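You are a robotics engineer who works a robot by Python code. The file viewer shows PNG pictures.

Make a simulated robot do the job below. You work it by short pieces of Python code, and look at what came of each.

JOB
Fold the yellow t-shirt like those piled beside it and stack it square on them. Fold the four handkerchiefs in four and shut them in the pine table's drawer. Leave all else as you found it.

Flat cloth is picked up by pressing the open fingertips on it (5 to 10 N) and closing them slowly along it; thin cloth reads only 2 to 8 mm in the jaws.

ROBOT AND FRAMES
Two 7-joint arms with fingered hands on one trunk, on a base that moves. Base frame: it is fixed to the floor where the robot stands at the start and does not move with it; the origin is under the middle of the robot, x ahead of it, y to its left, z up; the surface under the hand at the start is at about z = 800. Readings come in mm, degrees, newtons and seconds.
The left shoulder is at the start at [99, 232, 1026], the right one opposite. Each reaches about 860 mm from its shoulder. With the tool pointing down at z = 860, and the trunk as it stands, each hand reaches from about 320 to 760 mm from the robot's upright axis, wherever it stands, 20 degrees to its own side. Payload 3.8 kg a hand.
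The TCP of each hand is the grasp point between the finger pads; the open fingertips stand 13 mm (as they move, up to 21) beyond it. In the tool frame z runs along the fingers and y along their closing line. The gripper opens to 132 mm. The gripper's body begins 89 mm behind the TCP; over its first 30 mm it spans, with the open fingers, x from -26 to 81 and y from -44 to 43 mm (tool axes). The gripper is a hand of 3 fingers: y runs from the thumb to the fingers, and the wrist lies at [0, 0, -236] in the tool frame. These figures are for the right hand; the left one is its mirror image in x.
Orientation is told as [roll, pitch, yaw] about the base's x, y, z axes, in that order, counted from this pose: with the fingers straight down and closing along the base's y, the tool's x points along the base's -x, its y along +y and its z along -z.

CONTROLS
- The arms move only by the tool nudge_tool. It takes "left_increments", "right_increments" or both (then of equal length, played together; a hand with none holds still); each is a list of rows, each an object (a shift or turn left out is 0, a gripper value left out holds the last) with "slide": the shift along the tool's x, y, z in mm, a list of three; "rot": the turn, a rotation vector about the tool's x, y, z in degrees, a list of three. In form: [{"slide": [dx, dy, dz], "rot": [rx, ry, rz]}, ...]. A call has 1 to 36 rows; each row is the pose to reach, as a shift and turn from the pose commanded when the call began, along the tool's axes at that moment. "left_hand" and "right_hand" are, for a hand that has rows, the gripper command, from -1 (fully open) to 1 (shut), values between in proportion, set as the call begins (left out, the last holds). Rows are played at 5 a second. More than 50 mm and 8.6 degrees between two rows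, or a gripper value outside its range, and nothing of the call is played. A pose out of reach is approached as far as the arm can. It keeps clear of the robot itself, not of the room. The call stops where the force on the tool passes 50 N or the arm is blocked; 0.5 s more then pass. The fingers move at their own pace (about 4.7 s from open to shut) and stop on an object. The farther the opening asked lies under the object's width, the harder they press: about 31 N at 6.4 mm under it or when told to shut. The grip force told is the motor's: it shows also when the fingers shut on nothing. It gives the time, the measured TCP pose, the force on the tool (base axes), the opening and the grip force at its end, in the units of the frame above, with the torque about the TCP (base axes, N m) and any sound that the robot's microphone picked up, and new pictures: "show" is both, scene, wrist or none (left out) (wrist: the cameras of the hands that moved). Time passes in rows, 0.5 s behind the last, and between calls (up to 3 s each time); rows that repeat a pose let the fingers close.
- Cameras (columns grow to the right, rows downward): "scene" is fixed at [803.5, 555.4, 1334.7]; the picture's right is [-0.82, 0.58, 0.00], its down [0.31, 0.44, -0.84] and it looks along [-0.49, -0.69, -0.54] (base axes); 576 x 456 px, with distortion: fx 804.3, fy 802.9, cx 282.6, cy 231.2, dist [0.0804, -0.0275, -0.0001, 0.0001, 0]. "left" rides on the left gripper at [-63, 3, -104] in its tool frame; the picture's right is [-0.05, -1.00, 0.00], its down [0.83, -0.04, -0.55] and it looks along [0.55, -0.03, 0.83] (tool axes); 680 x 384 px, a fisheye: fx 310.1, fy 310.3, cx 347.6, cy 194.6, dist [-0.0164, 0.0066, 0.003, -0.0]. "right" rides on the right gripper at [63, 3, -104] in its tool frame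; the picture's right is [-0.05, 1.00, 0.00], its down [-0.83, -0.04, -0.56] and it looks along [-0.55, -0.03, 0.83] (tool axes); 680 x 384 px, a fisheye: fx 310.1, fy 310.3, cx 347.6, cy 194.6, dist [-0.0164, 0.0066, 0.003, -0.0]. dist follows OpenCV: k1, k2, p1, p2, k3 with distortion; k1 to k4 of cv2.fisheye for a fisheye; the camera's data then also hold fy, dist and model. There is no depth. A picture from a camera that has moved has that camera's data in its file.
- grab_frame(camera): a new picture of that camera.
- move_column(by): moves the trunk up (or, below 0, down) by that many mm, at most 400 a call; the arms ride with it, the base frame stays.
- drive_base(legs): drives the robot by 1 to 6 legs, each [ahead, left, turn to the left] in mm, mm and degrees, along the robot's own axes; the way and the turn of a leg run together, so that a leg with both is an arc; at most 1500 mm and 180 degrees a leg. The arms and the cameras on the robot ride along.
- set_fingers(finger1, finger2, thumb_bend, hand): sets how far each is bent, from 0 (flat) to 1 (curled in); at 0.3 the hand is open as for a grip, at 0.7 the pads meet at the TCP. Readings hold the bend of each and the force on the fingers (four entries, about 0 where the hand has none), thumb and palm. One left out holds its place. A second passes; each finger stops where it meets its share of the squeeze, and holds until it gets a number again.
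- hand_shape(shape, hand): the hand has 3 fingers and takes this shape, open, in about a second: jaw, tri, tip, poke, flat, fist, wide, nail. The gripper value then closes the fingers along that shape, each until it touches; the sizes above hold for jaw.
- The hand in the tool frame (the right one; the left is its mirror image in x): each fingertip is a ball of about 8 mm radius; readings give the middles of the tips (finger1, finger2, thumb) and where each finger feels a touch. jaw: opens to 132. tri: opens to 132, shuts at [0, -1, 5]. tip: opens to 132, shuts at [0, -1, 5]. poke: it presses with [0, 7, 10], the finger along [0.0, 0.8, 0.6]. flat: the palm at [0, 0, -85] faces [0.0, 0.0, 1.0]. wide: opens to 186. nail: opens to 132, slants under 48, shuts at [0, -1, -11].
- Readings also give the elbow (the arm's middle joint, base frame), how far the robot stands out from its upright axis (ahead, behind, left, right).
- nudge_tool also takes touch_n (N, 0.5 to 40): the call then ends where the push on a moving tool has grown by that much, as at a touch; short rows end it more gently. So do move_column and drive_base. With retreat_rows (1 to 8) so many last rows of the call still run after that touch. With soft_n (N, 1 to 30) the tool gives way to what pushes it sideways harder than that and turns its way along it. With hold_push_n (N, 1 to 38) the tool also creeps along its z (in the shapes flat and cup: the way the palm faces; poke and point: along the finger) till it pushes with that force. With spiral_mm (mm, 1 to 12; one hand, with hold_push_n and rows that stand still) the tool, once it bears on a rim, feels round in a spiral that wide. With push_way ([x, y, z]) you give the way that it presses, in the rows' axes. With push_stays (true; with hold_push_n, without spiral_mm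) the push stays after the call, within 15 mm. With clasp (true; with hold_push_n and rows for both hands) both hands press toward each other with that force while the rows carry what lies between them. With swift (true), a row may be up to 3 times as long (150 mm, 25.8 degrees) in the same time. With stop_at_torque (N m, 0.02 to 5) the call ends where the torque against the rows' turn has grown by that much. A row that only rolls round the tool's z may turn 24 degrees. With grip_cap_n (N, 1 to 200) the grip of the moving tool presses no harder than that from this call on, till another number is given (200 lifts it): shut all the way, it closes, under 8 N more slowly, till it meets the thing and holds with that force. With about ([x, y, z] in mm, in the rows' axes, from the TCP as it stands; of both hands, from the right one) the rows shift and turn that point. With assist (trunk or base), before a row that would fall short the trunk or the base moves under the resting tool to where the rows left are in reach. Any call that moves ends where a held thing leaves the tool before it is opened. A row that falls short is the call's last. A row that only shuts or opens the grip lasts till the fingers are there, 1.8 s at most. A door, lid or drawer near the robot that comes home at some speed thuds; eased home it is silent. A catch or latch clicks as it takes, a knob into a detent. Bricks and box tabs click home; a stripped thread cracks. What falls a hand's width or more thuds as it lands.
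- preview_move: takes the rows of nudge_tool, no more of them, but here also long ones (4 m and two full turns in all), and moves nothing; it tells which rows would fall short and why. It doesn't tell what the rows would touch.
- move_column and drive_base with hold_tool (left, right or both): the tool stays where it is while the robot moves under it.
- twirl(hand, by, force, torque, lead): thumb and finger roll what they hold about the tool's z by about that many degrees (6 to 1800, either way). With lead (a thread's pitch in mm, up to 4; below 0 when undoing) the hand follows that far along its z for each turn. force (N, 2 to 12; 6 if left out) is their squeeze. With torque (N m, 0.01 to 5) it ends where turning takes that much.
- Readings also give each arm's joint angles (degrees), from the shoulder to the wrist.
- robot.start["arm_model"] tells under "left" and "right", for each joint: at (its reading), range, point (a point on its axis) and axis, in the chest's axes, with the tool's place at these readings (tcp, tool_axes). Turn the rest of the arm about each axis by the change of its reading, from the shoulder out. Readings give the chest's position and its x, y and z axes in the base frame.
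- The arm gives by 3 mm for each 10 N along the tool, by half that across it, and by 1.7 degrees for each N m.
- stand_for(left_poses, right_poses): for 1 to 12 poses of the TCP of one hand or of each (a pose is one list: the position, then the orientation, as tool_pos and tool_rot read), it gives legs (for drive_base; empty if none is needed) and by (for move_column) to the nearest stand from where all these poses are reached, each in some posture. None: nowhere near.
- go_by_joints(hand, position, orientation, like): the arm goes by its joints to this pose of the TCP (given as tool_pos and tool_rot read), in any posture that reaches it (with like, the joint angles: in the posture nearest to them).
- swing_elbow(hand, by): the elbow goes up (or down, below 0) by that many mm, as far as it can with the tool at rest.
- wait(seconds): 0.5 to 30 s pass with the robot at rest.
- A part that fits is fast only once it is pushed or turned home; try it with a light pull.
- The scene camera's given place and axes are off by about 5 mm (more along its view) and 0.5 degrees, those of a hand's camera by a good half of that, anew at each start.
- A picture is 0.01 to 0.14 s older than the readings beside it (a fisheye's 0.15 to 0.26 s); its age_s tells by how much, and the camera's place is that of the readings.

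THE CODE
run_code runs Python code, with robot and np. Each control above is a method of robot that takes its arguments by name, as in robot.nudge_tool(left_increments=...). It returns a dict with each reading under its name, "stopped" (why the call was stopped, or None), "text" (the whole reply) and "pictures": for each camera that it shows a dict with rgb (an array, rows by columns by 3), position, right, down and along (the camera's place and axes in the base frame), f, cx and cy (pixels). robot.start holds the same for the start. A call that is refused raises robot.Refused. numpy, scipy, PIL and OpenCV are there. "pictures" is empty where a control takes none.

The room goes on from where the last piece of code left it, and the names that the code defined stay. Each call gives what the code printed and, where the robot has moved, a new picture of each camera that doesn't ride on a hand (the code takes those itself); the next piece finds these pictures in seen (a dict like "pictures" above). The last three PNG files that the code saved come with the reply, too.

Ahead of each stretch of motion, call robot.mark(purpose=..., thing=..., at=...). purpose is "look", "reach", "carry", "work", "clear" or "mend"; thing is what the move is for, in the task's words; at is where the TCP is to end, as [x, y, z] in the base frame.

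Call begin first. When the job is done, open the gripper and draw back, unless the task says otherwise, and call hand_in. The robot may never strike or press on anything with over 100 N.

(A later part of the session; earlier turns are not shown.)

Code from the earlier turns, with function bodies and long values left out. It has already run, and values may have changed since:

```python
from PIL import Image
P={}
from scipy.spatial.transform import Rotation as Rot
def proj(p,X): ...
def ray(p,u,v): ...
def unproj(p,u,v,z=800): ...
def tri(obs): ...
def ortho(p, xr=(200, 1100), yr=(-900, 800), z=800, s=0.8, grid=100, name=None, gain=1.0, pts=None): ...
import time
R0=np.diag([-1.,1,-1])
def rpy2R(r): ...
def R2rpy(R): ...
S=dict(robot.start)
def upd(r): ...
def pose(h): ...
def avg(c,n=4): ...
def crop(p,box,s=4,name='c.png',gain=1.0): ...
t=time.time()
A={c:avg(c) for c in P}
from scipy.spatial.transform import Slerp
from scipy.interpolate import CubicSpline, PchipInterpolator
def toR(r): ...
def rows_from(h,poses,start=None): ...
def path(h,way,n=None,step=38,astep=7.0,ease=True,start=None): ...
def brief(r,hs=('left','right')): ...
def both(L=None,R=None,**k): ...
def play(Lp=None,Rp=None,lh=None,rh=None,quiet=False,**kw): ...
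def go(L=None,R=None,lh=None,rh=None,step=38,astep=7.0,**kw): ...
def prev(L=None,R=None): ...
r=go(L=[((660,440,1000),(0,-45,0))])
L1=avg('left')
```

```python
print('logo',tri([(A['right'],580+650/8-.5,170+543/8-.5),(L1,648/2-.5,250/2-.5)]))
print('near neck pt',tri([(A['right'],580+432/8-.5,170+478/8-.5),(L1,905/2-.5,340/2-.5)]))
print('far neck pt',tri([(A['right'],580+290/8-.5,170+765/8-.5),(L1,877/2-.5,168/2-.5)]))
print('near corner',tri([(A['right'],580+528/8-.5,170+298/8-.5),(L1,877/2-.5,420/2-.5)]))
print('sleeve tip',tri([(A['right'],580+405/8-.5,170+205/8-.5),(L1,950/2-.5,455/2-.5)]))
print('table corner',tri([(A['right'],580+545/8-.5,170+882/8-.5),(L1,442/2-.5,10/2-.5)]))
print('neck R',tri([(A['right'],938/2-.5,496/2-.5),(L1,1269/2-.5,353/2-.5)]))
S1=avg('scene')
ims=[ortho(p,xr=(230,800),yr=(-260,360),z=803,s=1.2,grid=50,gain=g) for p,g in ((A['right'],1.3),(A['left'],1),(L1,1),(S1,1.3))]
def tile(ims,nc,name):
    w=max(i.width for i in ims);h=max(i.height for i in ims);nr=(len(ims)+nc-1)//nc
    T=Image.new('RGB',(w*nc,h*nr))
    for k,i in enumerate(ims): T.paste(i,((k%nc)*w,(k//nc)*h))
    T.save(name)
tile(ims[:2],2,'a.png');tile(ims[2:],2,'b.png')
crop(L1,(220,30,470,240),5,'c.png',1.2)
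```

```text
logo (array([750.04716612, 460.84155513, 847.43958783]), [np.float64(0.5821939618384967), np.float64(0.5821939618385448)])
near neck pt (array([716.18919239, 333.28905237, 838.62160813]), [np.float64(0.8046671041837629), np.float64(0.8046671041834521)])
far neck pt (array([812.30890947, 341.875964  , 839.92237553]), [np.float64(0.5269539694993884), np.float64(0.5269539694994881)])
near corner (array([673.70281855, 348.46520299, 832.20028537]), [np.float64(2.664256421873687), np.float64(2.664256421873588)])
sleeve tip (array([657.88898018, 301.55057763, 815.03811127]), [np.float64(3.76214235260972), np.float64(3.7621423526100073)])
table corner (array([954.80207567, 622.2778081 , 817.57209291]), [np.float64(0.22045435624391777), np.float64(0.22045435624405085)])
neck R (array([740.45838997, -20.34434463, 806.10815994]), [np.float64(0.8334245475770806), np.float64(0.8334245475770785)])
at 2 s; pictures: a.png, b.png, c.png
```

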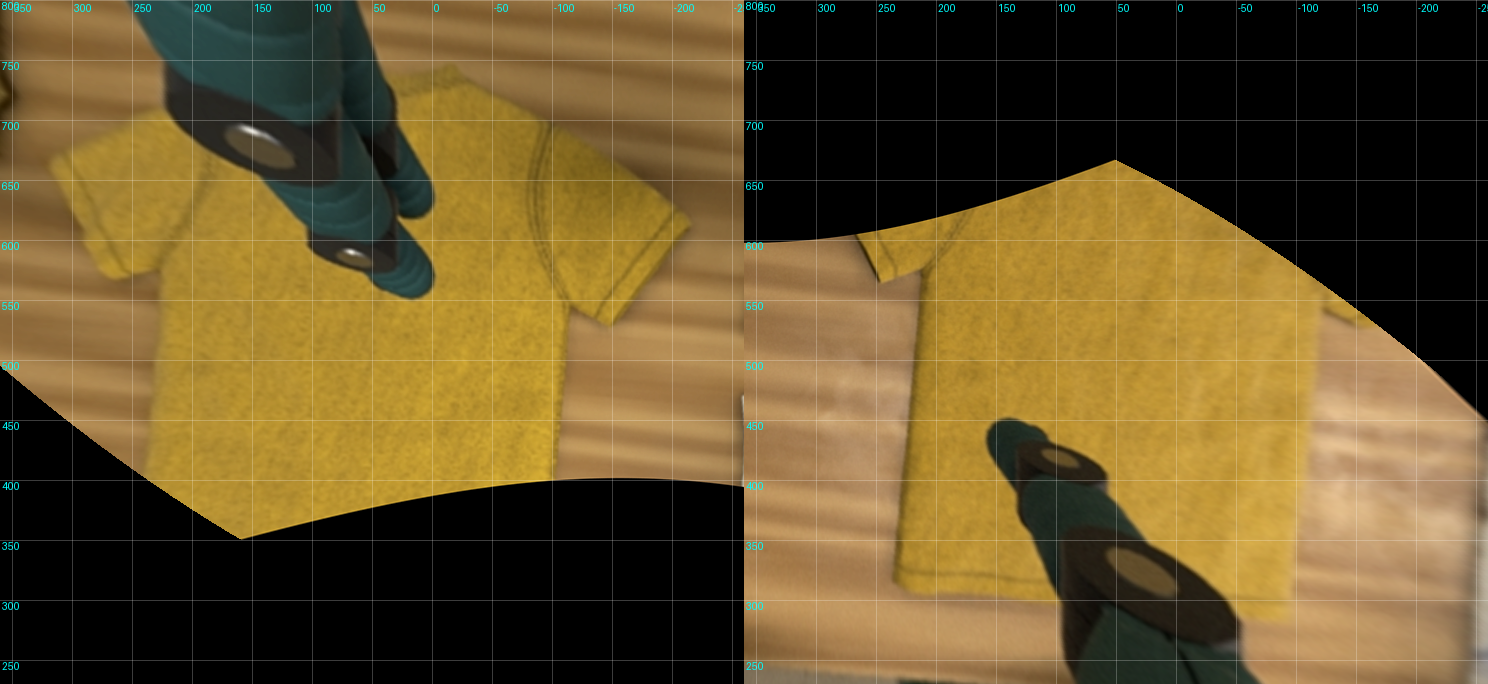

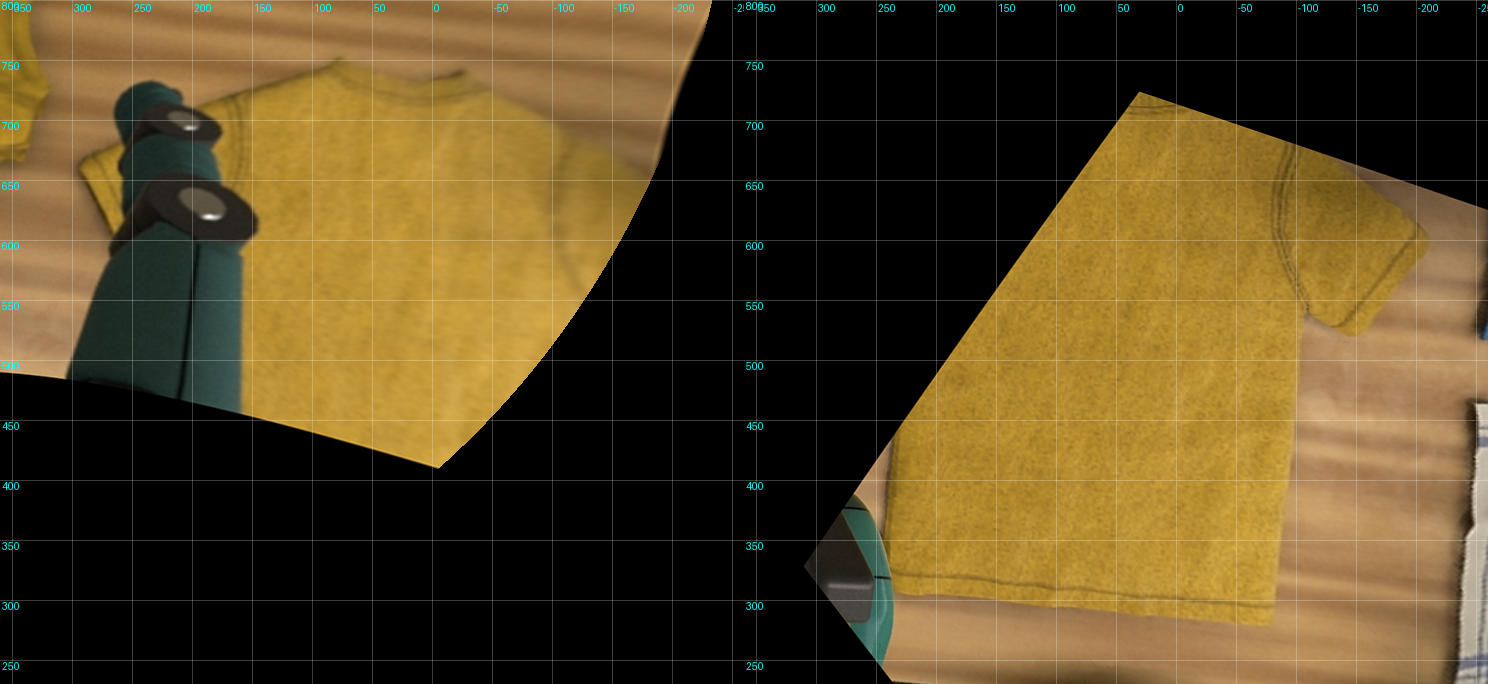

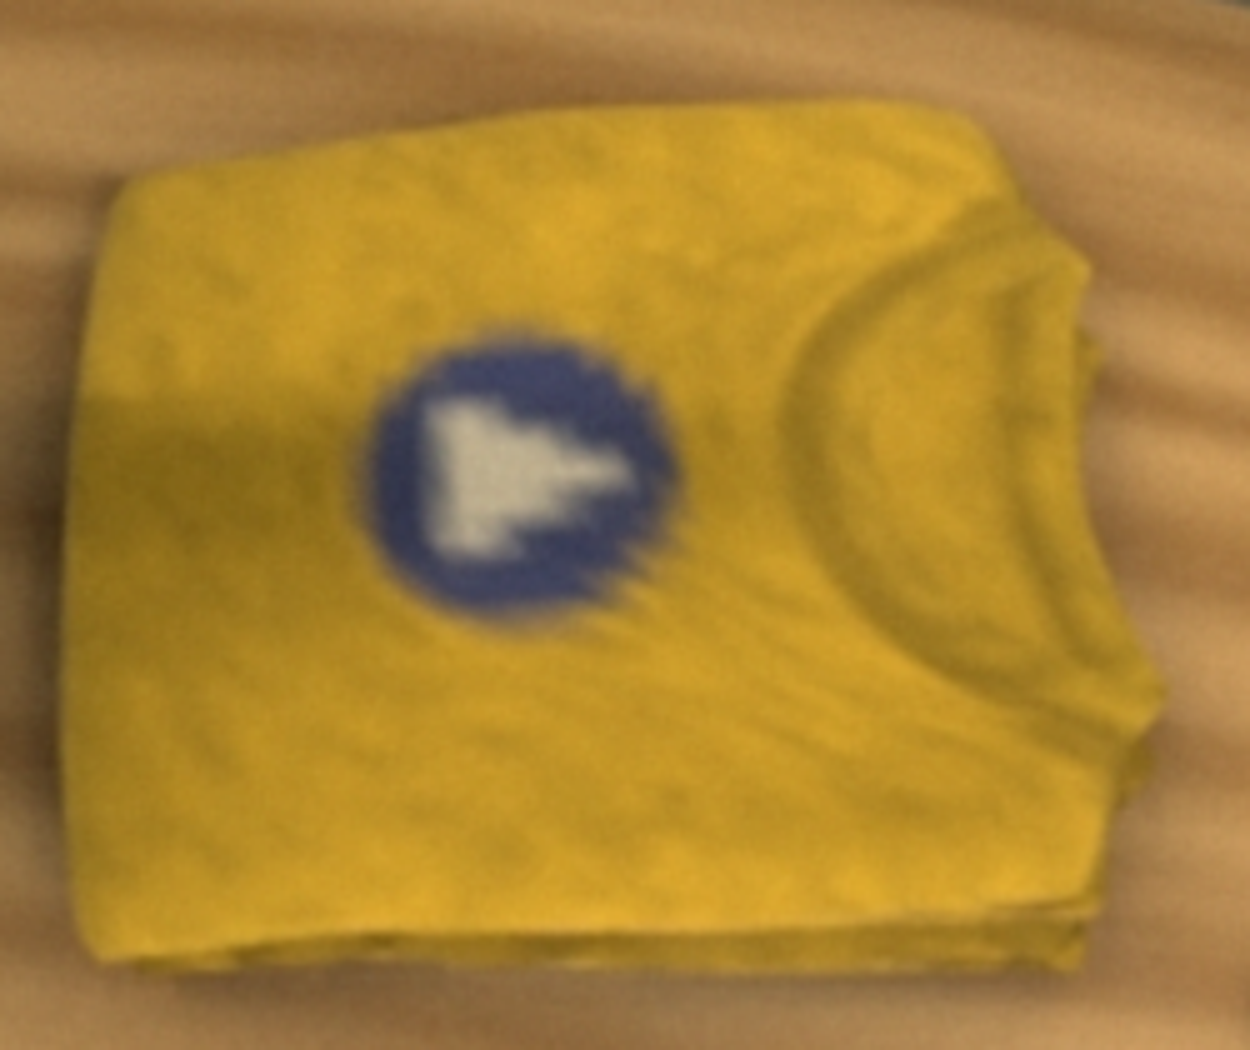

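```python
def Rz(a): return Rot.from_euler('z',a,degrees=True).as_matrix()
def Rax(ax,a): ax=np.asarray(ax,float); return Rot.from_rotvec(ax/np.linalg.norm(ax)*a,degrees=True).as_matrix()
SO=np.array([292,73.5,0]); STH=-5.2
def sh(u,v,z): return SO+Rz(STH)@np.array([u,v,z])
def shR(yaw,roll=0): return Rz(STH)@Rax([1,0,0],roll)@Rz(yaw)@R0
def virt(poses,stand):
    # poses as they would lie relative to the present base if the robot stood at 'stand'
    b=S['robot x, y, heading']; M=Rz(b[2]-stand[2])
    return [(M@(np.asarray(p,float)-[stand[0],stand[1],0])+[b[0],b[1],0],M@toR(R)) for p,R in poses]
def pv(L=None,R=None,stand=None,full=False):
    a={}
    if L: a['left_increments']=rows_from('left',virt(L,stand) if stand is not None else L)
    if R: a['right_increments']=rows_from('right',virt(R,stand) if stand is not None else R)
    t=robot.preview_move(**a)['text']
    t='\n'.join(l for l in t.split('\n') if 'fingertips at' not in l)
    print(stand,t if full else t[:420]); return t
def sidefold_keys(sg,tilt=30):
    sl=[(sh(325,sg*235,900),shR(sg*33)),(sh(335,sg*218,815),shR(sg*33)),(sh(335,sg*90,920),shR(0,sg*15)),(sh(335,-sg*38,830),shR(-sg*25,sg*tilt)),(sh(325,-sg*75,850),shR(-sg*25,sg*tilt))]
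    hm=[(sh(24,sg*150,900),shR(0)),(sh(24,sg*132,815),shR(0)),(sh(24,sg*90,850),shR(0,sg*15)),(sh(24,sg*48,830),shR(0,sg*tilt)),(sh(24,sg*10,850),shR(0,sg*tilt))]
    return sl,hm
for st in [(0,0,0),(0,0,-15),(-20,30,-20),(-30,70,-25)]:
    sl,hm=sidefold_keys(1); pv(L=sl,R=hm,stand=st)
for st in [(0,0,0),(-10,70,0),(-10,100,10),(-30,70,15)]:
    sl,hm=sidefold_keys(-1); pv(R=sl,L=hm,stand=st)
```

```text
(0, 0, 0) left hand would fall short: row 5 (row 5: the arm would meet the other arm; short by 24.0 mm and 0.0 degrees; no clear posture reaches the last pose from here; it does with the base 0.0 mm ahead and -100.0 to the left; it does with the tool turned by [-7.0, -11.0, -7.0] degrees about the base axes; with assist the robot looks for a place from which the rows are in reach)
(0, 0, -15) every row is in reach
(-20, 30, -20) every row is in reach
(-30, 70, -25) every row is in reach
(0, 0, 0) left hand would fall short: row 4, 5 (row 4: joint 4 at its end (1 is at the shoulder); short by 10.0 mm and 3.0 degrees; another posture of the arm reaches the last pose; with assist the robot looks for a place from which the rows are in reach)
right hand would fall short: row 4, 5 (row 4: the arm is stretched; short by 98.0 mm and 19.0 degrees; no clear posture reaches the last pose from here; it does with the base
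(-10, 70, 0) right hand would fall short: row 4, 5 (row 4: the arm is stretched; short by 56.0 mm and 10.0 degrees; no clear posture reaches the last pose from here; it does with the base 71.0 mm ahead and 71.0 to the left; it does with the tool turned by [27.0, -11.0, 5.0] degrees about the base axes; with assist the robot looks for a place from which the rows are in reach)
(-10, 100, 10) every row is in reach
(-30, 70, 15) every row is in reach
at 2 s; pictures: scene
```

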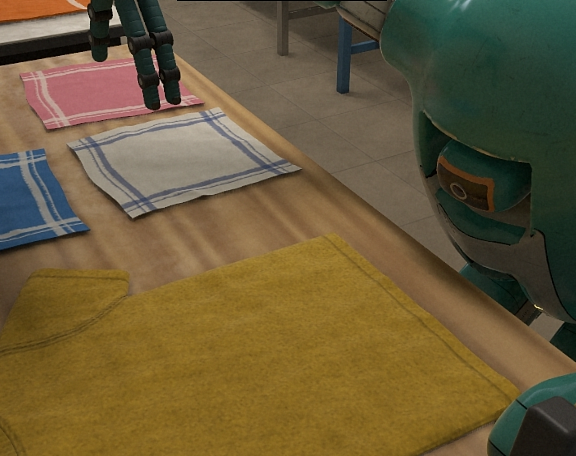

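```python
def gv(w): return 1-2*w/132.
def leg_to(x,y,hd):
    b=S['robot x, y, heading']; a=np.radians(hd-b[2])
    d=Rz(-b[2])@np.array([x-b[0],y-b[1],0])
    if abs(a)>1e-3:
        M=np.array([[np.sin(a),-(1-np.cos(a))],[1-np.cos(a),np.sin(a)]])/a
        d=np.linalg.solve(M,d[:2])
    return [float(d[0]),float(d[1]),float(hd-b[2])]
robot.mark(purpose='reach',thing='yellow t-shirt, left sleeve and hem corner',at=[float(x) for x in sh(325,235,890)])
r=upd(robot.drive_base(legs=[leg_to(-20,30,-20)])); print(r['text'])
L=[(sh(325,235,890),shR(33))]
R=[((400,-50,960),shR(-5)),(sh(24,152,890),shR(0))]
pv(L=L,R=R)
r=go(L=L,R=R,lh=gv(40),rh=gv(40))
print(S['left_fingertips'],S['right_fingertips'],S['left_bend'])
L2=avg('left');R2=avg('right')
tile([crop(L2,(0,0,680,384),1.5),crop(R2,(0,0,680,384),1.5,gain=1.3)],1,'a.png')
tile([ortho(L2,xr=(480,740),yr=(130,390),z=803,s=2.5,grid=20),ortho(R2,xr=(240,500),yr=(90,350),z=803,s=2.5,grid=20,gain=1.3)],2,'c.png')
```

```text
time: 3.6
left_tool_pos: [751.1, 218.6, 999.6]
left_tool_rot: [-0.1, -44.7, -20.0]
left_ft_force: [0.2, 0.6, 0.5]
left_moment: [-0.03, 0.07, -0.06]
left_grip_width: 131.8
left_finger_force: 0.1
left_shape: jaw
left_bend: [0.3, 0.3, 0.3]
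left_finger forces: [0.0, 0.1, 0.0, 0.0, 0.0, 0.0]
left_fingertips: [[-12.8, 74.0, 4.2], [12.5, 74.8, 5.2], [0.0, -74.8, 3.5]]
left_joint angles: [139.2, 101.0, -95.1, 93.6, -90.9, 56.6, -64.4]
left_elbow: [357.0, 449.0, 1118.1]
right_tool_pos: [363.1, -315.9, 1024.2]
right_tool_rot: [0.5, -0.1, -19.7]
right_ft_force: [0.0, 0.1, 0.0]
right_moment: [-0.03, 0.01, 0.0]
right_grip_width: 131.8
right_finger_force: 0.0
right_shape: jaw
right_bend: [0.3, 0.3, 0.3]
right_finger forces: [0.0, 0.0, 0.0, 0.1, 0.1, 0.0]
right_fingertips: [[11.6, 74.1, 4.8], [-11.7, 73.9, 4.2], [0.4, -74.5, 3.9]]
right_joint angles: [154.2, 75.4, -91.7, 99.5, 121.8, -100.3, -33.0]
right_elbow: [115.9, -473.1, 1190.0]
trunk travel left (down, up): [-311.0, 171.0]
robot x, y, heading: [-17.3, 28.9, -20.0]
stands out: [680.0, 290.0, 590.0, 500.0]
chest position: [31.3, 12.5, 1012.0]
chest axes: [[0.7985, -0.2902, -0.5274], [0.3416, 0.9398, 0.0], [0.4957, -0.1801, 0.8496]]
Traceback (most recent call last):
  File "code8", line 14, in <module>
    pv(L=L,R=R)
    ~~^^^^^^^^^
  File "code7", line 15, in pv
    t=robot.preview_move(**a)['text']
      ~~~~~~~~~~~~~~~~~~^^^^^
Refused: give rows for one hand, or as many for the one as for the other
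at 4 s; pictures: scene
```

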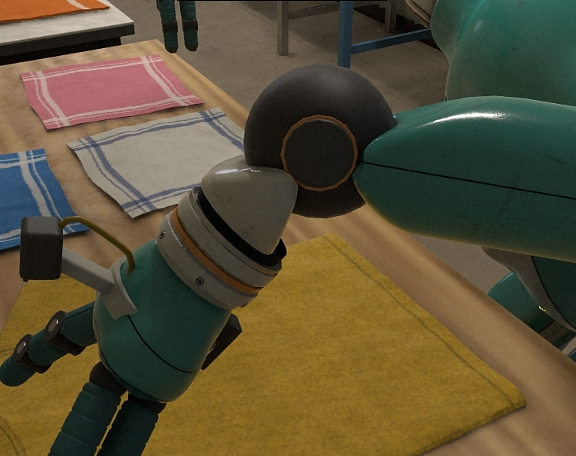

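```python
L1b=avg('left');R1b=avg('right');S1b=avg('scene')
ortho(L1b,xr=(450,950),yr=(-260,600),z=803,s=1.4,grid=50,name='b.png')
L=[(sh(325,235,890),shR(33))]
R=[((385,-50,960),shR(-5)),(sh(24,152,890),shR(0))]
Lp,Rp=both(L,R)
t=pv(L=Lp,R=Rp)
if 'every row' in t:
    r=play(Lp,Rp,lh=gv(40),rh=gv(40))
    print(S['left_fingertips'],S['right_fingertips'],S['left_bend'])
    L2=avg('left');R2=avg('right')
    tile([crop(L2,(0,0,680,384),1.5),crop(R2,(0,0,680,384),1.5,gain=1.3)],1,'a.png')
    tile([ortho(L2,xr=(480,740),yr=(130,390),z=803,s=2.5,grid=20),ortho(R2,xr=(240,500),yr=(90,350),z=803,s=2.5,grid=20,gain=1.3)],2,'c.png')
```

```text
None every row is in reach
t 7.2 stopped None
  left [637.2, 277.6, 889.6] [0.0, 0.0, 27.5] F [-0.1, 0.1, 0.0] w 39.7 gf 0.1 elb [379.0, 429.0, 1114.1] q [135.6, 95.8, -100.2, 85.0, -73.3, 90.7, -26.6]
  right [329.7, 222.9, 889.4] [-0.1, 0.0, -5.4] F [0.1, 0.1, -0.2] w 40.3 gf 0.1 elb [257.0, -65.9, 1137.0] q [156.1, -8.5, -79.8, 60.8, 118.0, -85.1, -3.7]
[[-12.4, 27.4, 4.9], [12.3, 27.1, 4.8], [-0.1, -28.7, 3.8]] [[12.6, 27.0, 4.8], [-12.2, 26.8, 5.8], [0.7, -27.9, 3.7]] [0.58, 0.58, 0.58]
at 7 s; pictures: scene, b.png, a.png, c.png
```

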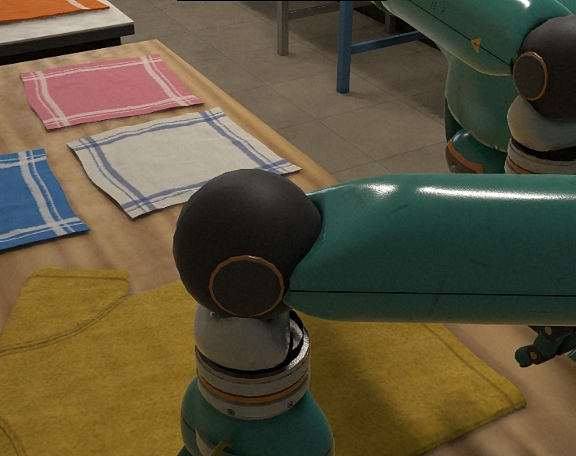

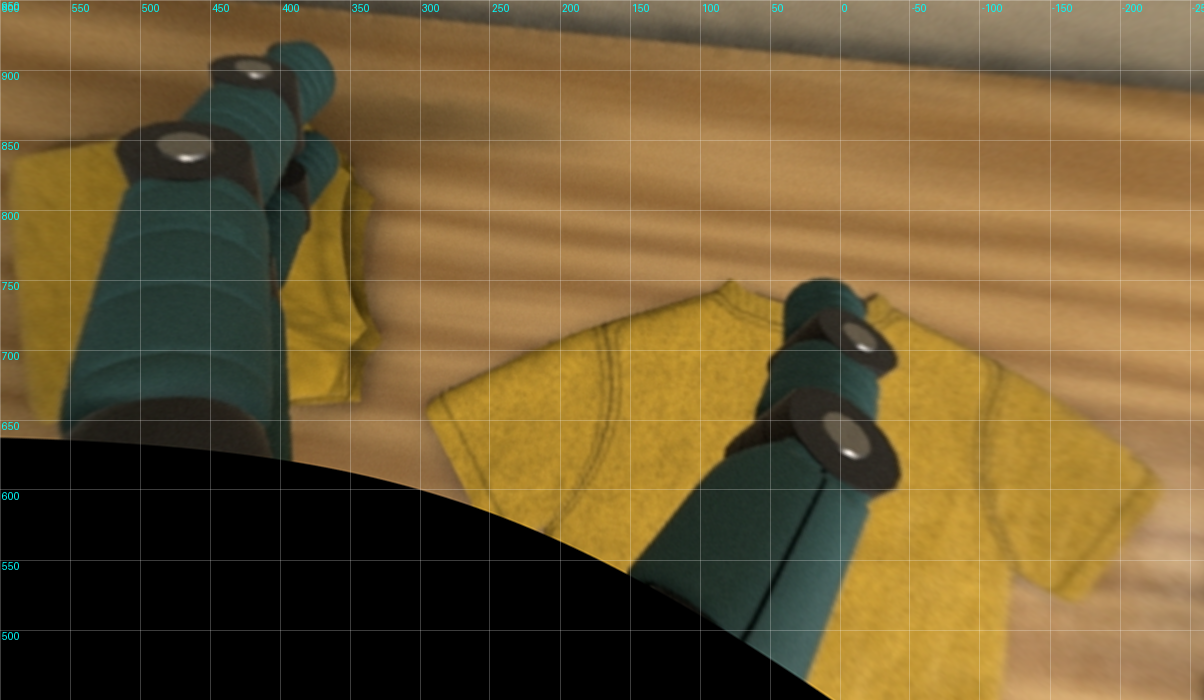

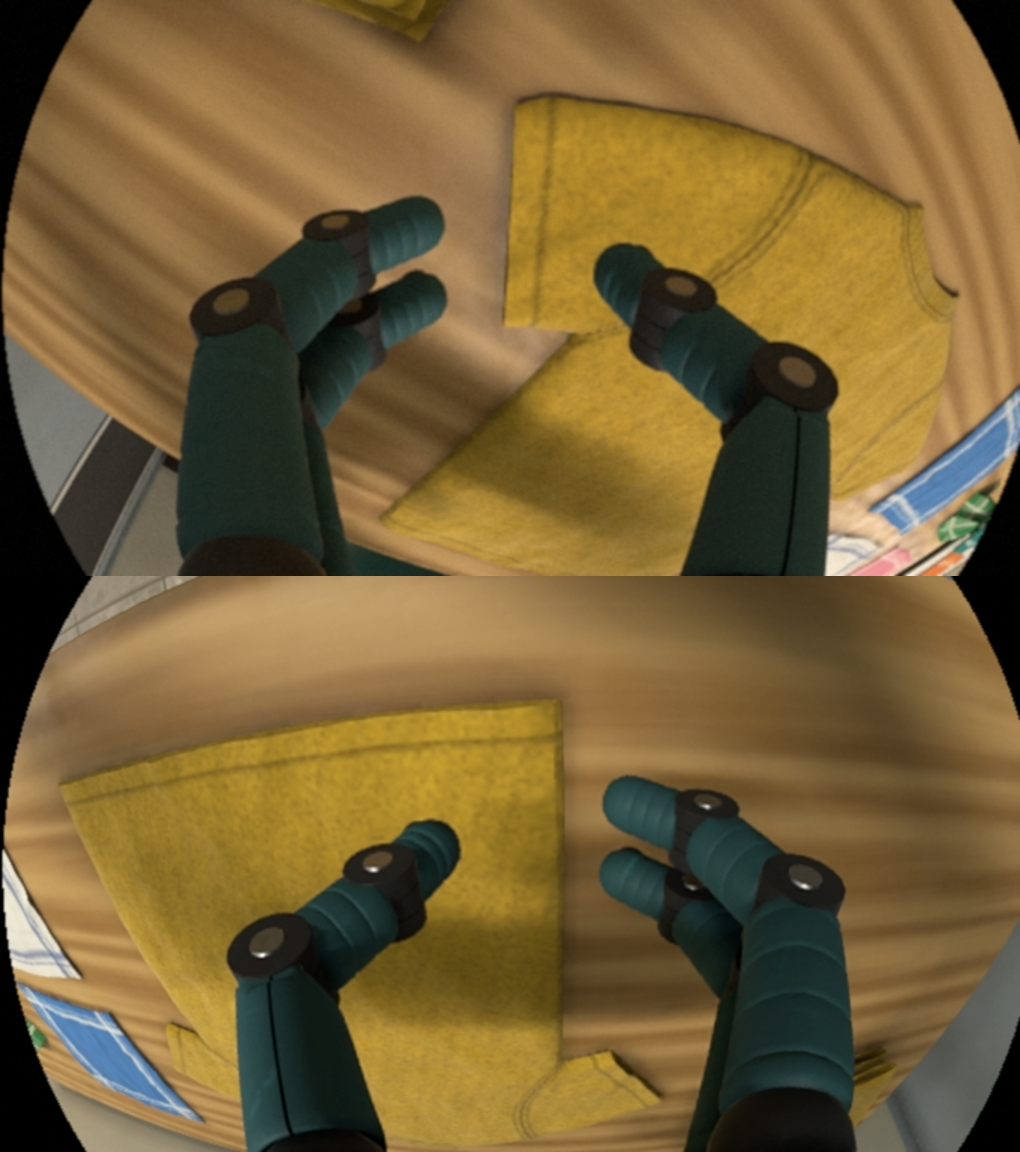

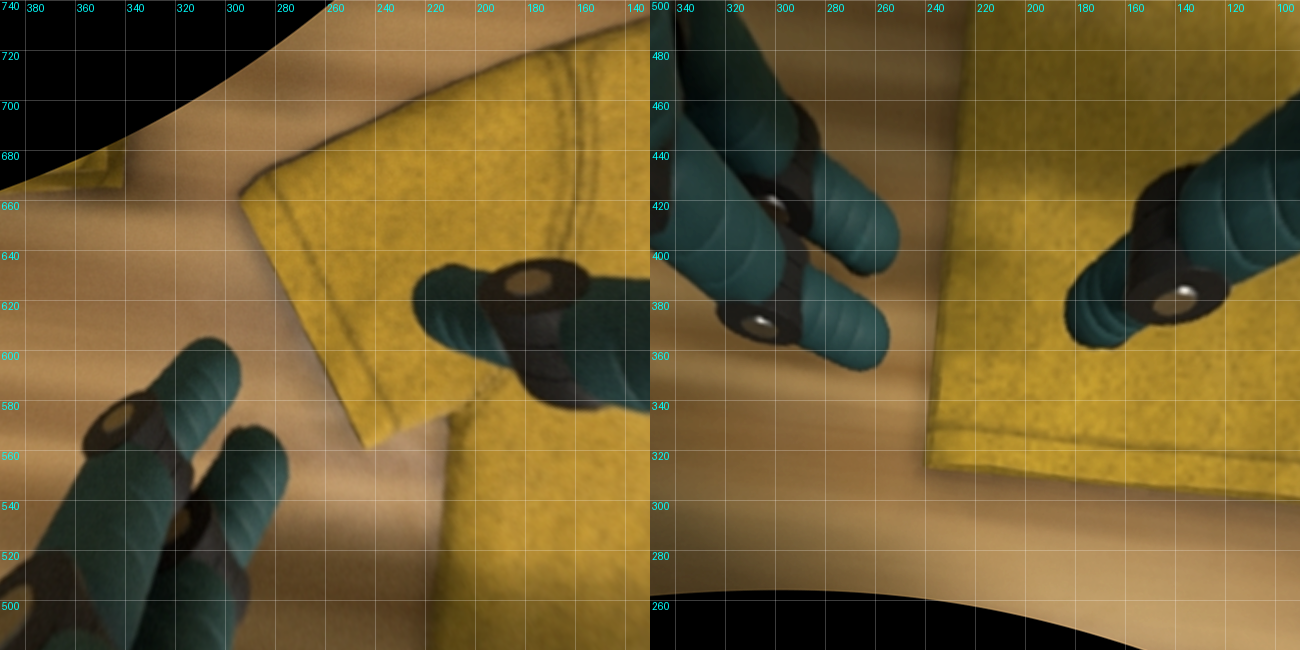

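```python
def touchinfo(h):
    print('  ',h,'ff',S[h+'_finger forces'],'tips',S[h+'_fingertips'],'M',S[h+'_moment'])
def still(h,n): 
    return [{'slide':[0,0,0],'rot':[0,0,0]} for _ in range(n)]
def yawR(yaw,roll=0): return Rz(yaw)@Rax([1,0,0],roll)@R0
gL=np.array([636,282,0])-14*np.array([-0.448,0.894,0]); gR=np.array([335,224.3,0])
robot.mark(purpose='reach',thing='yellow t-shirt, left sleeve and hem corner',at=[float(gL[0]),float(gL[1]),815])
r=go(L=[(gL+[0,0,827],yawR(27,-1.5))],R=[(gR+[0,0,827],yawR(-5,-1.5))],step=22)
r=upd(robot.nudge_tool(left_increments=still('left',7),right_increments=still('right',7),hold_push_n=7)); brief(r)
touchinfo('left');touchinfo('right'); print(r['text'][:300])
L3=avg('left',2);R3=avg('right',2)
tile([crop(L3,(170,60,530,300),2),crop(R3,(170,60,530,300),2,gain=1.3)],2,'a.png')
```

```text
t 8.2 stopped None
  left [642.6, 269.4, 827.0] [-1.6, 0.3, 27.5] F [-0.2, 0.1, 0.2] w 39.7 gf 0.1 elb [385.9, 428.0, 1098.9] q [128.4, 94.9, -101.8, 87.0, -73.1, 80.2, -26.3]
  right [335.6, 224.5, 827.3] [-1.2, 0.1, -5.0] F [0.0, -0.2, 0.0] w 40.3 gf 0.0 elb [261.9, -57.1, 1106.1] q [151.6, -12.2, -85.3, 60.0, 115.9, -80.6, -4.4]
t 10.1 stopped None
  left [642.5, 269.4, 814.9] [-1.4, -0.2, 27.4] F [0.3, 1.1, 8.7] w 40.0 gf 0.0 elb [388.1, 428.1, 1096.0] q [126.9, 94.6, -102.0, 87.5, -73.8, 78.3, -25.9]
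  right [335.6, 224.2, 815.6] [-1.0, 0.0, -5.0] F [0.3, 0.6, 9.1] w 38.8 gf 0.1 elb [265.0, -58.1, 1098.9] q [150.2, -12.5, -86.0, 60.5, 114.8, -79.5, -3.9]
   left ff [3.5, 4.0, 0.0, 0.0, 0.0, 0.0] tips [[-12.1, 27.3, 4.8], [12.0, 28.1, 5.0], [-0.1, -28.7, 3.8]] M [0.15, 0.07, 0.0]
   right ff [2.8, 2.7, 0.1, 0.1, 0.0, 0.1] tips [[12.6, 27.0, 4.8], [-12.2, 26.8, 5.8], [-0.3, -28.5, 3.9]] M [-0.01, -0.02, 0.02]
time: 10.1
left_tool_pos: [642.5, 269.4, 814.9]
left_tool_rot: [-1.4, -0.2, 27.4]
left_ft_force: [0.3, 1.1, 8.7]
left_mean force: [-0.02, 0.56, 2.99]
left_moment: [0.15, 0.07, 0.0]
left_grip_width: 40.0
left_finger_force: 0.0
left_shape: jaw
left_bend: [0.58, 0.58, 0.58]
left_finger forces: [3.5, 4.
at 10 s; pictures: scene, c.png, a.png
```

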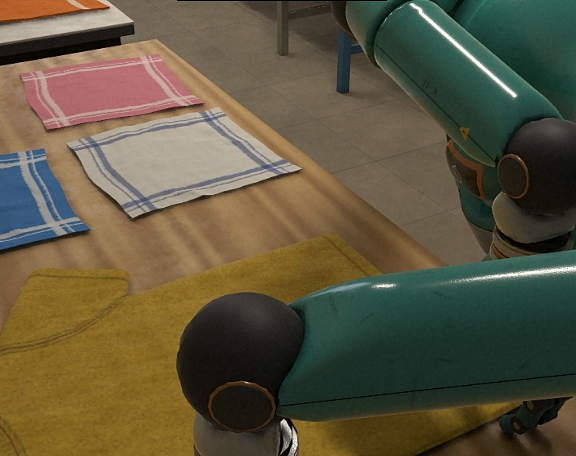

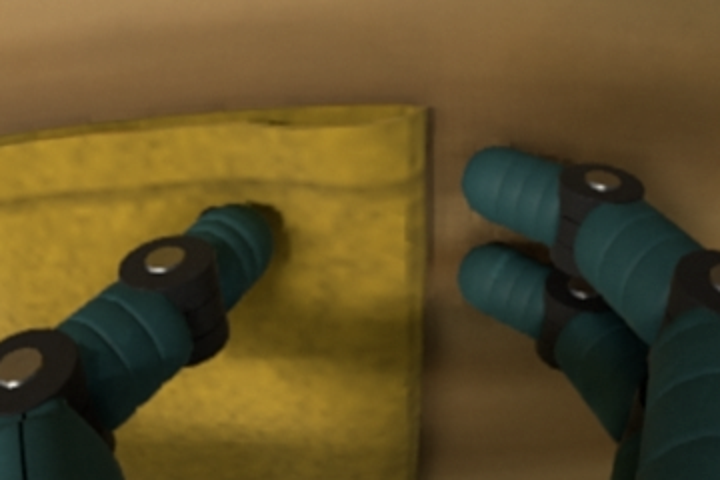

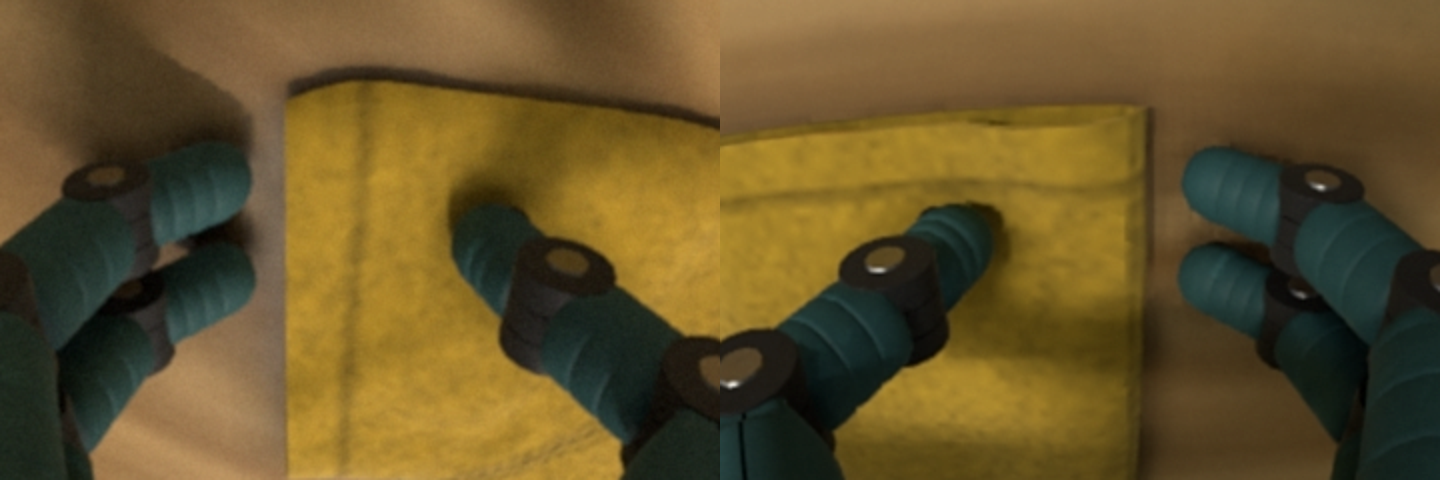

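```python
def close_rows(shift,roll=0,n=9,nm=6):
    # shift along tool y while the fingers shut; roll about tool x
    return [{'slide':[0,float(shift*min(1,(i+1)/nm)),0],'rot':[float(roll*min(1,(i+1)/2)),0,0]} for i in range(n)]
robot.mark(purpose='work',thing='yellow t-shirt: pinch left sleeve and hem corner',at=[650,254,815])
r=upd(robot.nudge_tool(left_increments=close_rows(-16,-2.3),right_increments=close_rows(-16,-2.0),left_hand=1,right_hand=1,hold_push_n=6)); brief(r)
touchinfo('left');touchinfo('right')
def zoom2(name='a.png',box=(170,60,530,300),s=2,n=2):
    l=avg('left',n);r_=avg('right',n)
    tile([crop(l,box,s,name),crop(r_,box,s,name,gain=1.3)],2,name); return l,r_
L3,R3=zoom2()
```

```text
t 12.6 stopped None
  left [650.3, 253.8, 815.6] [0.6, -0.1, 27.2] F [0.0, -1.0, 5.0] w 0.0 gf 31.2 elb [402.0, 411.0, 1095.8] q [127.0, 90.7, -101.6, 84.8, -74.0, 80.3, -24.7]
  right [334.4, 207.4, 816.0] [0.4, -0.1, -4.8] F [0.2, -0.4, 2.7] w 0.0 gf 30.8 elb [275.9, -82.1, 1106.0] q [149.1, -7.6, -86.1, 68.4, 113.4, -76.9, -1.3]
   left ff [0.0, 0.1, 0.0, 0.0, 0.1, 0.0] tips [[-12.7, 4.0, 5.1], [12.0, 4.5, 5.2], [-0.3, -7.9, 3.6]] M [-0.07, -0.06, 0.0]
   right ff [0.0, 0.1, 0.0, 0.0, 0.0, 0.1] tips [[12.1, 4.1, 4.8], [-12.7, 3.8, 6.6], [-0.6, -6.5, 3.5]] M [-0.04, -0.01, 0.01]
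at 14 s; pictures: scene, a.png
```

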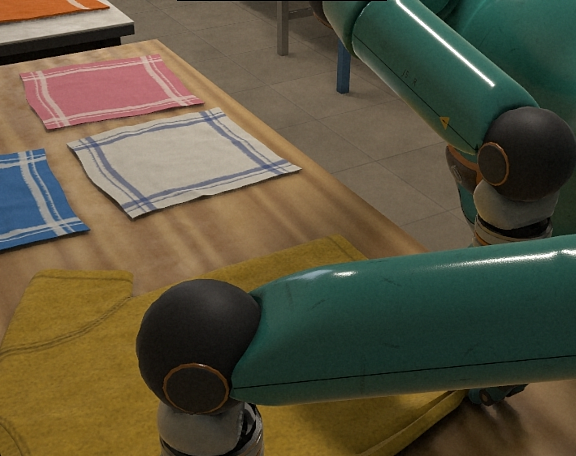

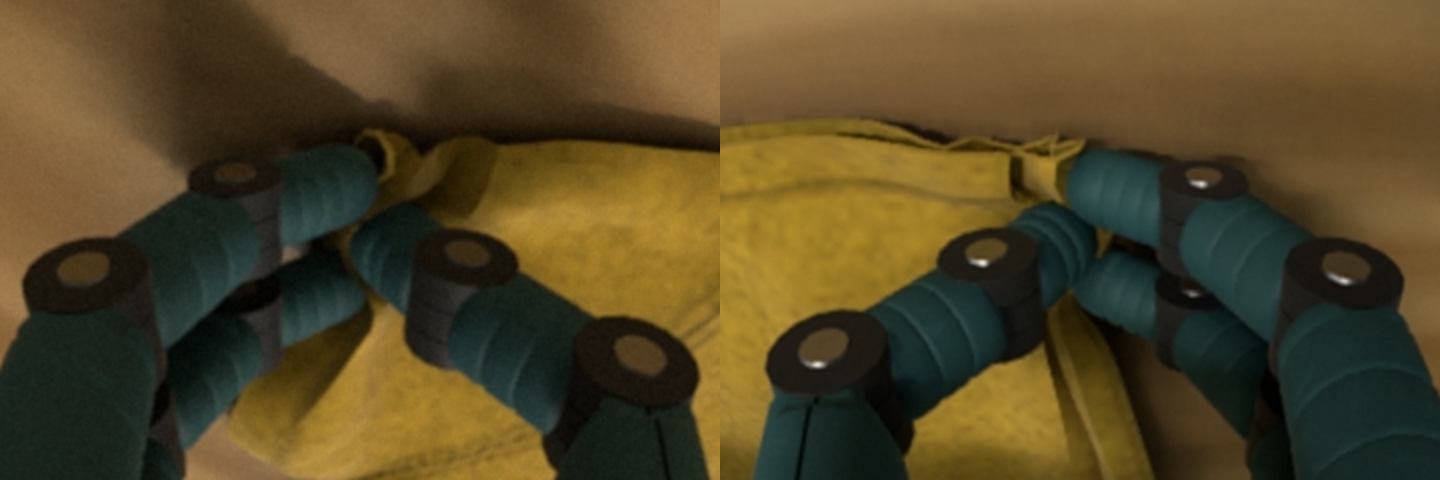

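```python
robot.mark(purpose='work',thing='yellow t-shirt: fold left side in',at=[float(x) for x in sh(335,-40,830)])
pL,_=pose('left');pR,_=pose('right')
r=go(L=[(pL+[0,-8,50],yawR(22,3))],R=[(pR+[0,-4,26],yawR(-5,3))],step=12)
L3,R3=zoom2(box=(80,0,600,384),s=1.4)
```

```text
t 15.5 stopped None
  left [649.2, 247.0, 862.4] [3.1, 0.1, 21.8] F [-0.7, 0.2, -0.2] w 0.0 gf 30.8 elb [406.1, 400.9, 1107.0] q [131.1, 89.1, -98.8, 82.5, -74.5, 89.3, -29.0]
  right [333.8, 203.3, 841.2] [3.3, -0.1, -5.0] F [0.5, -0.2, -0.3] w 0.0 gf 31.3 elb [280.1, -101.9, 1120.2] q [149.7, -3.5, -83.6, 72.9, 113.2, -76.2, 0.2]
at 16 s; pictures: scene, a.png
```

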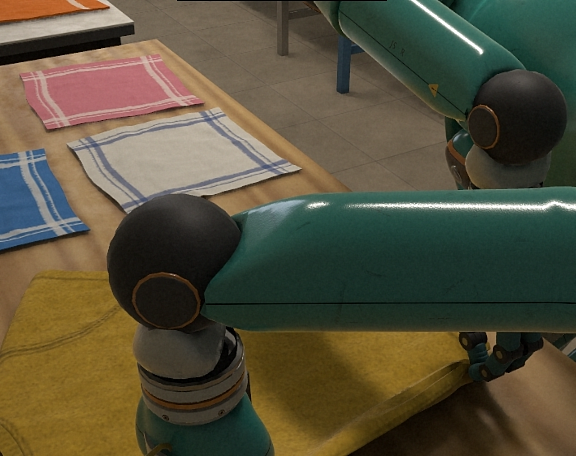

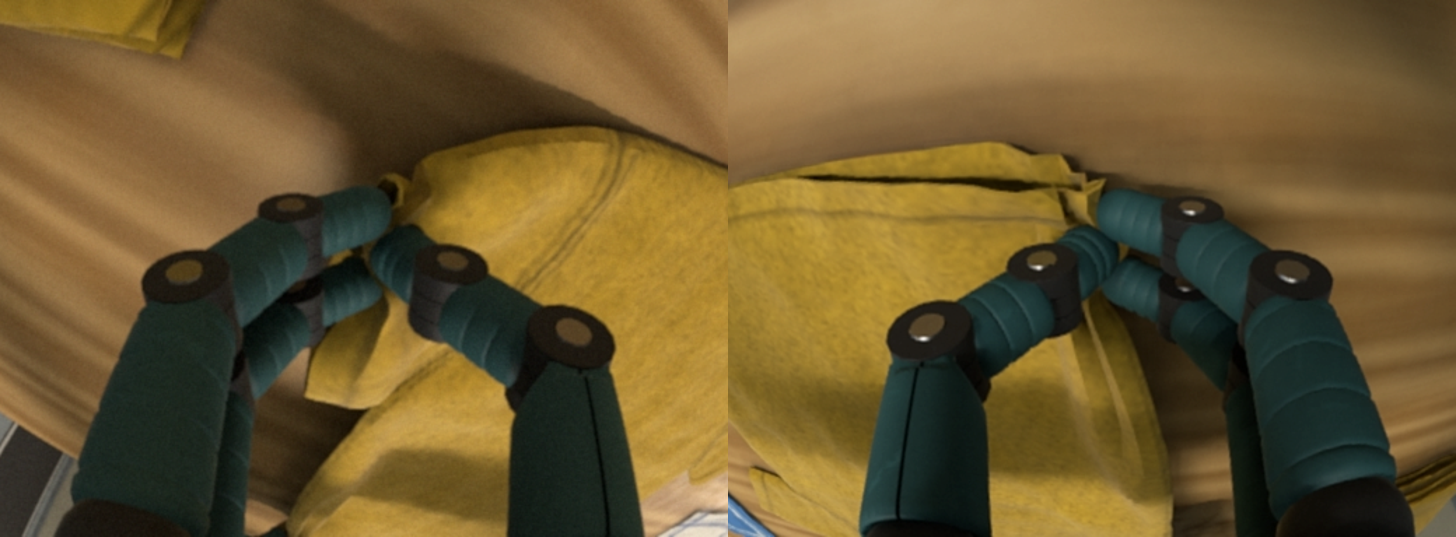

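```python
OL=np.array([294.9-3,66.7+3,0]); OR=np.array([313,240,0])-Rz(STH)@[0,162,0]+[-3,3,0]
def shl(u,v,z): return OL+Rz(STH)@np.array([u,v,z])
def shr(u,v,z): return OR+Rz(STH)@np.array([u,v,z])
print(OL,OR, Rz(-STH)@(pose('left')[0]-OL), Rz(-STH)@(pose('right')[0]-OR))
L=[(shl(337,168,897),shR(17,8)),(shl(337,90,912),shR(2,18)),(shl(337,12,886),shR(-14,28)),(shl(337,-33,833),shR(-24,35))]
R=[(shr(24,113,848),shR(0,8)),(shr(24,92,852),shR(0,18)),(shr(24,70,845),shR(0,28)),(shr(24,54,830),shR(0,35))]
def sync(L,R,n,ease=True,hs=('left','right')):
    # both hands pass their k-th waypoints at the same time
    out=[];cs=[];dat=[]
    for h,W in zip(hs,(L,R)):
        p0,Rs=pose(h); ps=[p0]+[np.asarray(w[0],float) for w in W]; Rm=[Rs]+[toR(w[1]) for w in W]
        cs.append([max(np.linalg.norm(ps[i+1]-ps[i])/38,np.degrees(Rot.from_matrix(Rm[i].T@Rm[i+1]).magnitude())/7,1e-3) for i in range(len(W))]); dat.append((ps,Rm))
    c=np.r_[0,np.cumsum(np.max(cs,0))]
    if n is None: n=int(np.ceil(c[-1]*1.15))
    t=np.arange(1,n+1)/n
    if ease: t=0.6*t+0.4*(1-np.cos(np.pi*t))/2
    t=np.clip(t*c[-1],0,c[-1])
    for ps,Rm in dat: out.append(list(zip(PchipInterpolator(c,np.array(ps))(t),Slerp(c,Rot.from_matrix(Rm))(t).as_matrix())))
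    return out
Lp,Rp=sync(L,R,16)
t=pv(L=Lp,R=Rp)
if 'every row' in t:
    r=play(Lp,Rp)
    L3,R3=zoom2(box=(0,0,680,384),s=1.1)
    tile([ortho(p,xr=(230,800),yr=(-260,360),z=806,s=1.2,grid=50,gain=g) for p,g in ((L3,1),(R3,1.3))],2,'b.png')
```

```text
[291.9  69.7   0. ] [295.31752201  81.66672742   0.        ] [339.76033916 208.95332478 862.4       ] [ 27.30016212 124.62044478 841.2       ]
None every row is in reach
t 19.5 stopped None
  left [625.8, 6.4, 832.9] [32.8, 13.4, -24.8] F [-0.8, 1.2, -0.3] w 0.0 gf 31.0 elb [456.9, 118.1, 1086.0] q [132.9, 36.0, -106.7, 56.7, -81.2, 105.8, -56.2]
  right [324.1, 133.8, 829.6] [35.0, 0.4, -5.2] F [-0.1, 0.0, -0.2] w 0.0 gf 31.4 elb [305.1, -293.0, 1089.0] q [133.8, 27.4, -86.6, 114.3, 90.6, -41.9, 13.5]
at 20 s; pictures: scene, a.png, b.png
```

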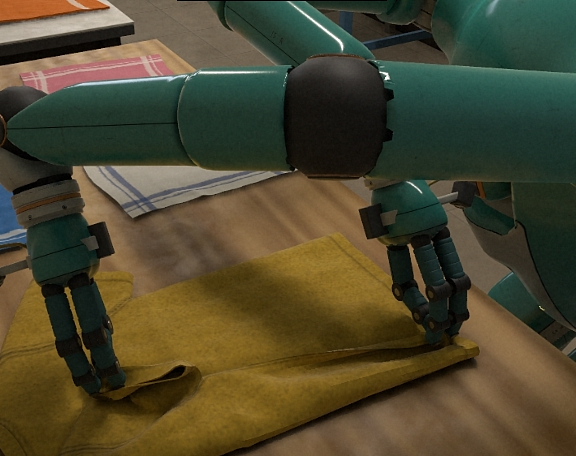

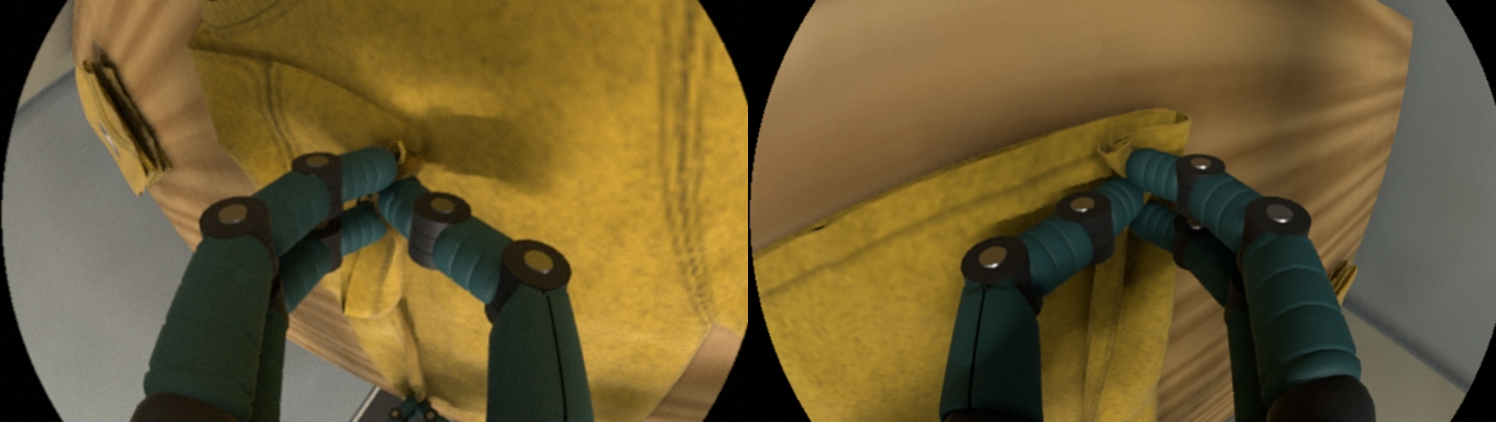

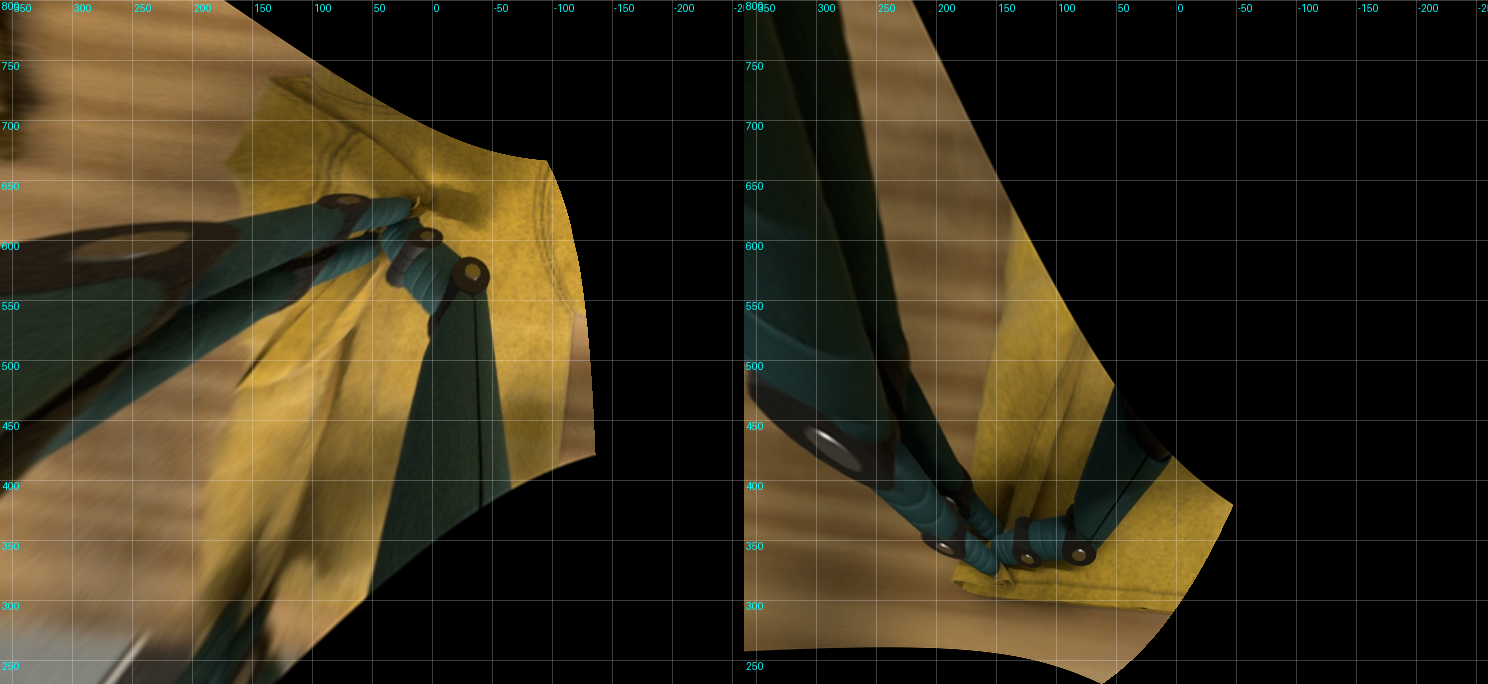

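```python
S2=avg('scene')
crop(S2,(0,200,576,456),2.5,'a.png',1.5)
def orthoS(p,O,th,ur=(-40,500),vr=(-290,290),z=805,s=1.5,grid=30,gain=1.0,name=None):
    q=dict(p); M=Rz(-th)
    q['position']=M@(p['position']-np.array([O[0],O[1],0]))
    for k in('right','down','along'): q[k]=M@p[k]
    return ortho(q,xr=ur,yr=vr,z=z,s=s,grid=grid,gain=gain,name=name)
tile([orthoS(S1,SO,STH,gain=1.4,s=1.3),orthoS(S2,SO,STH,gain=1.4,s=1.3)],2,'b.png')
```

```text
at 20 s; pictures: a.png, b.png
```

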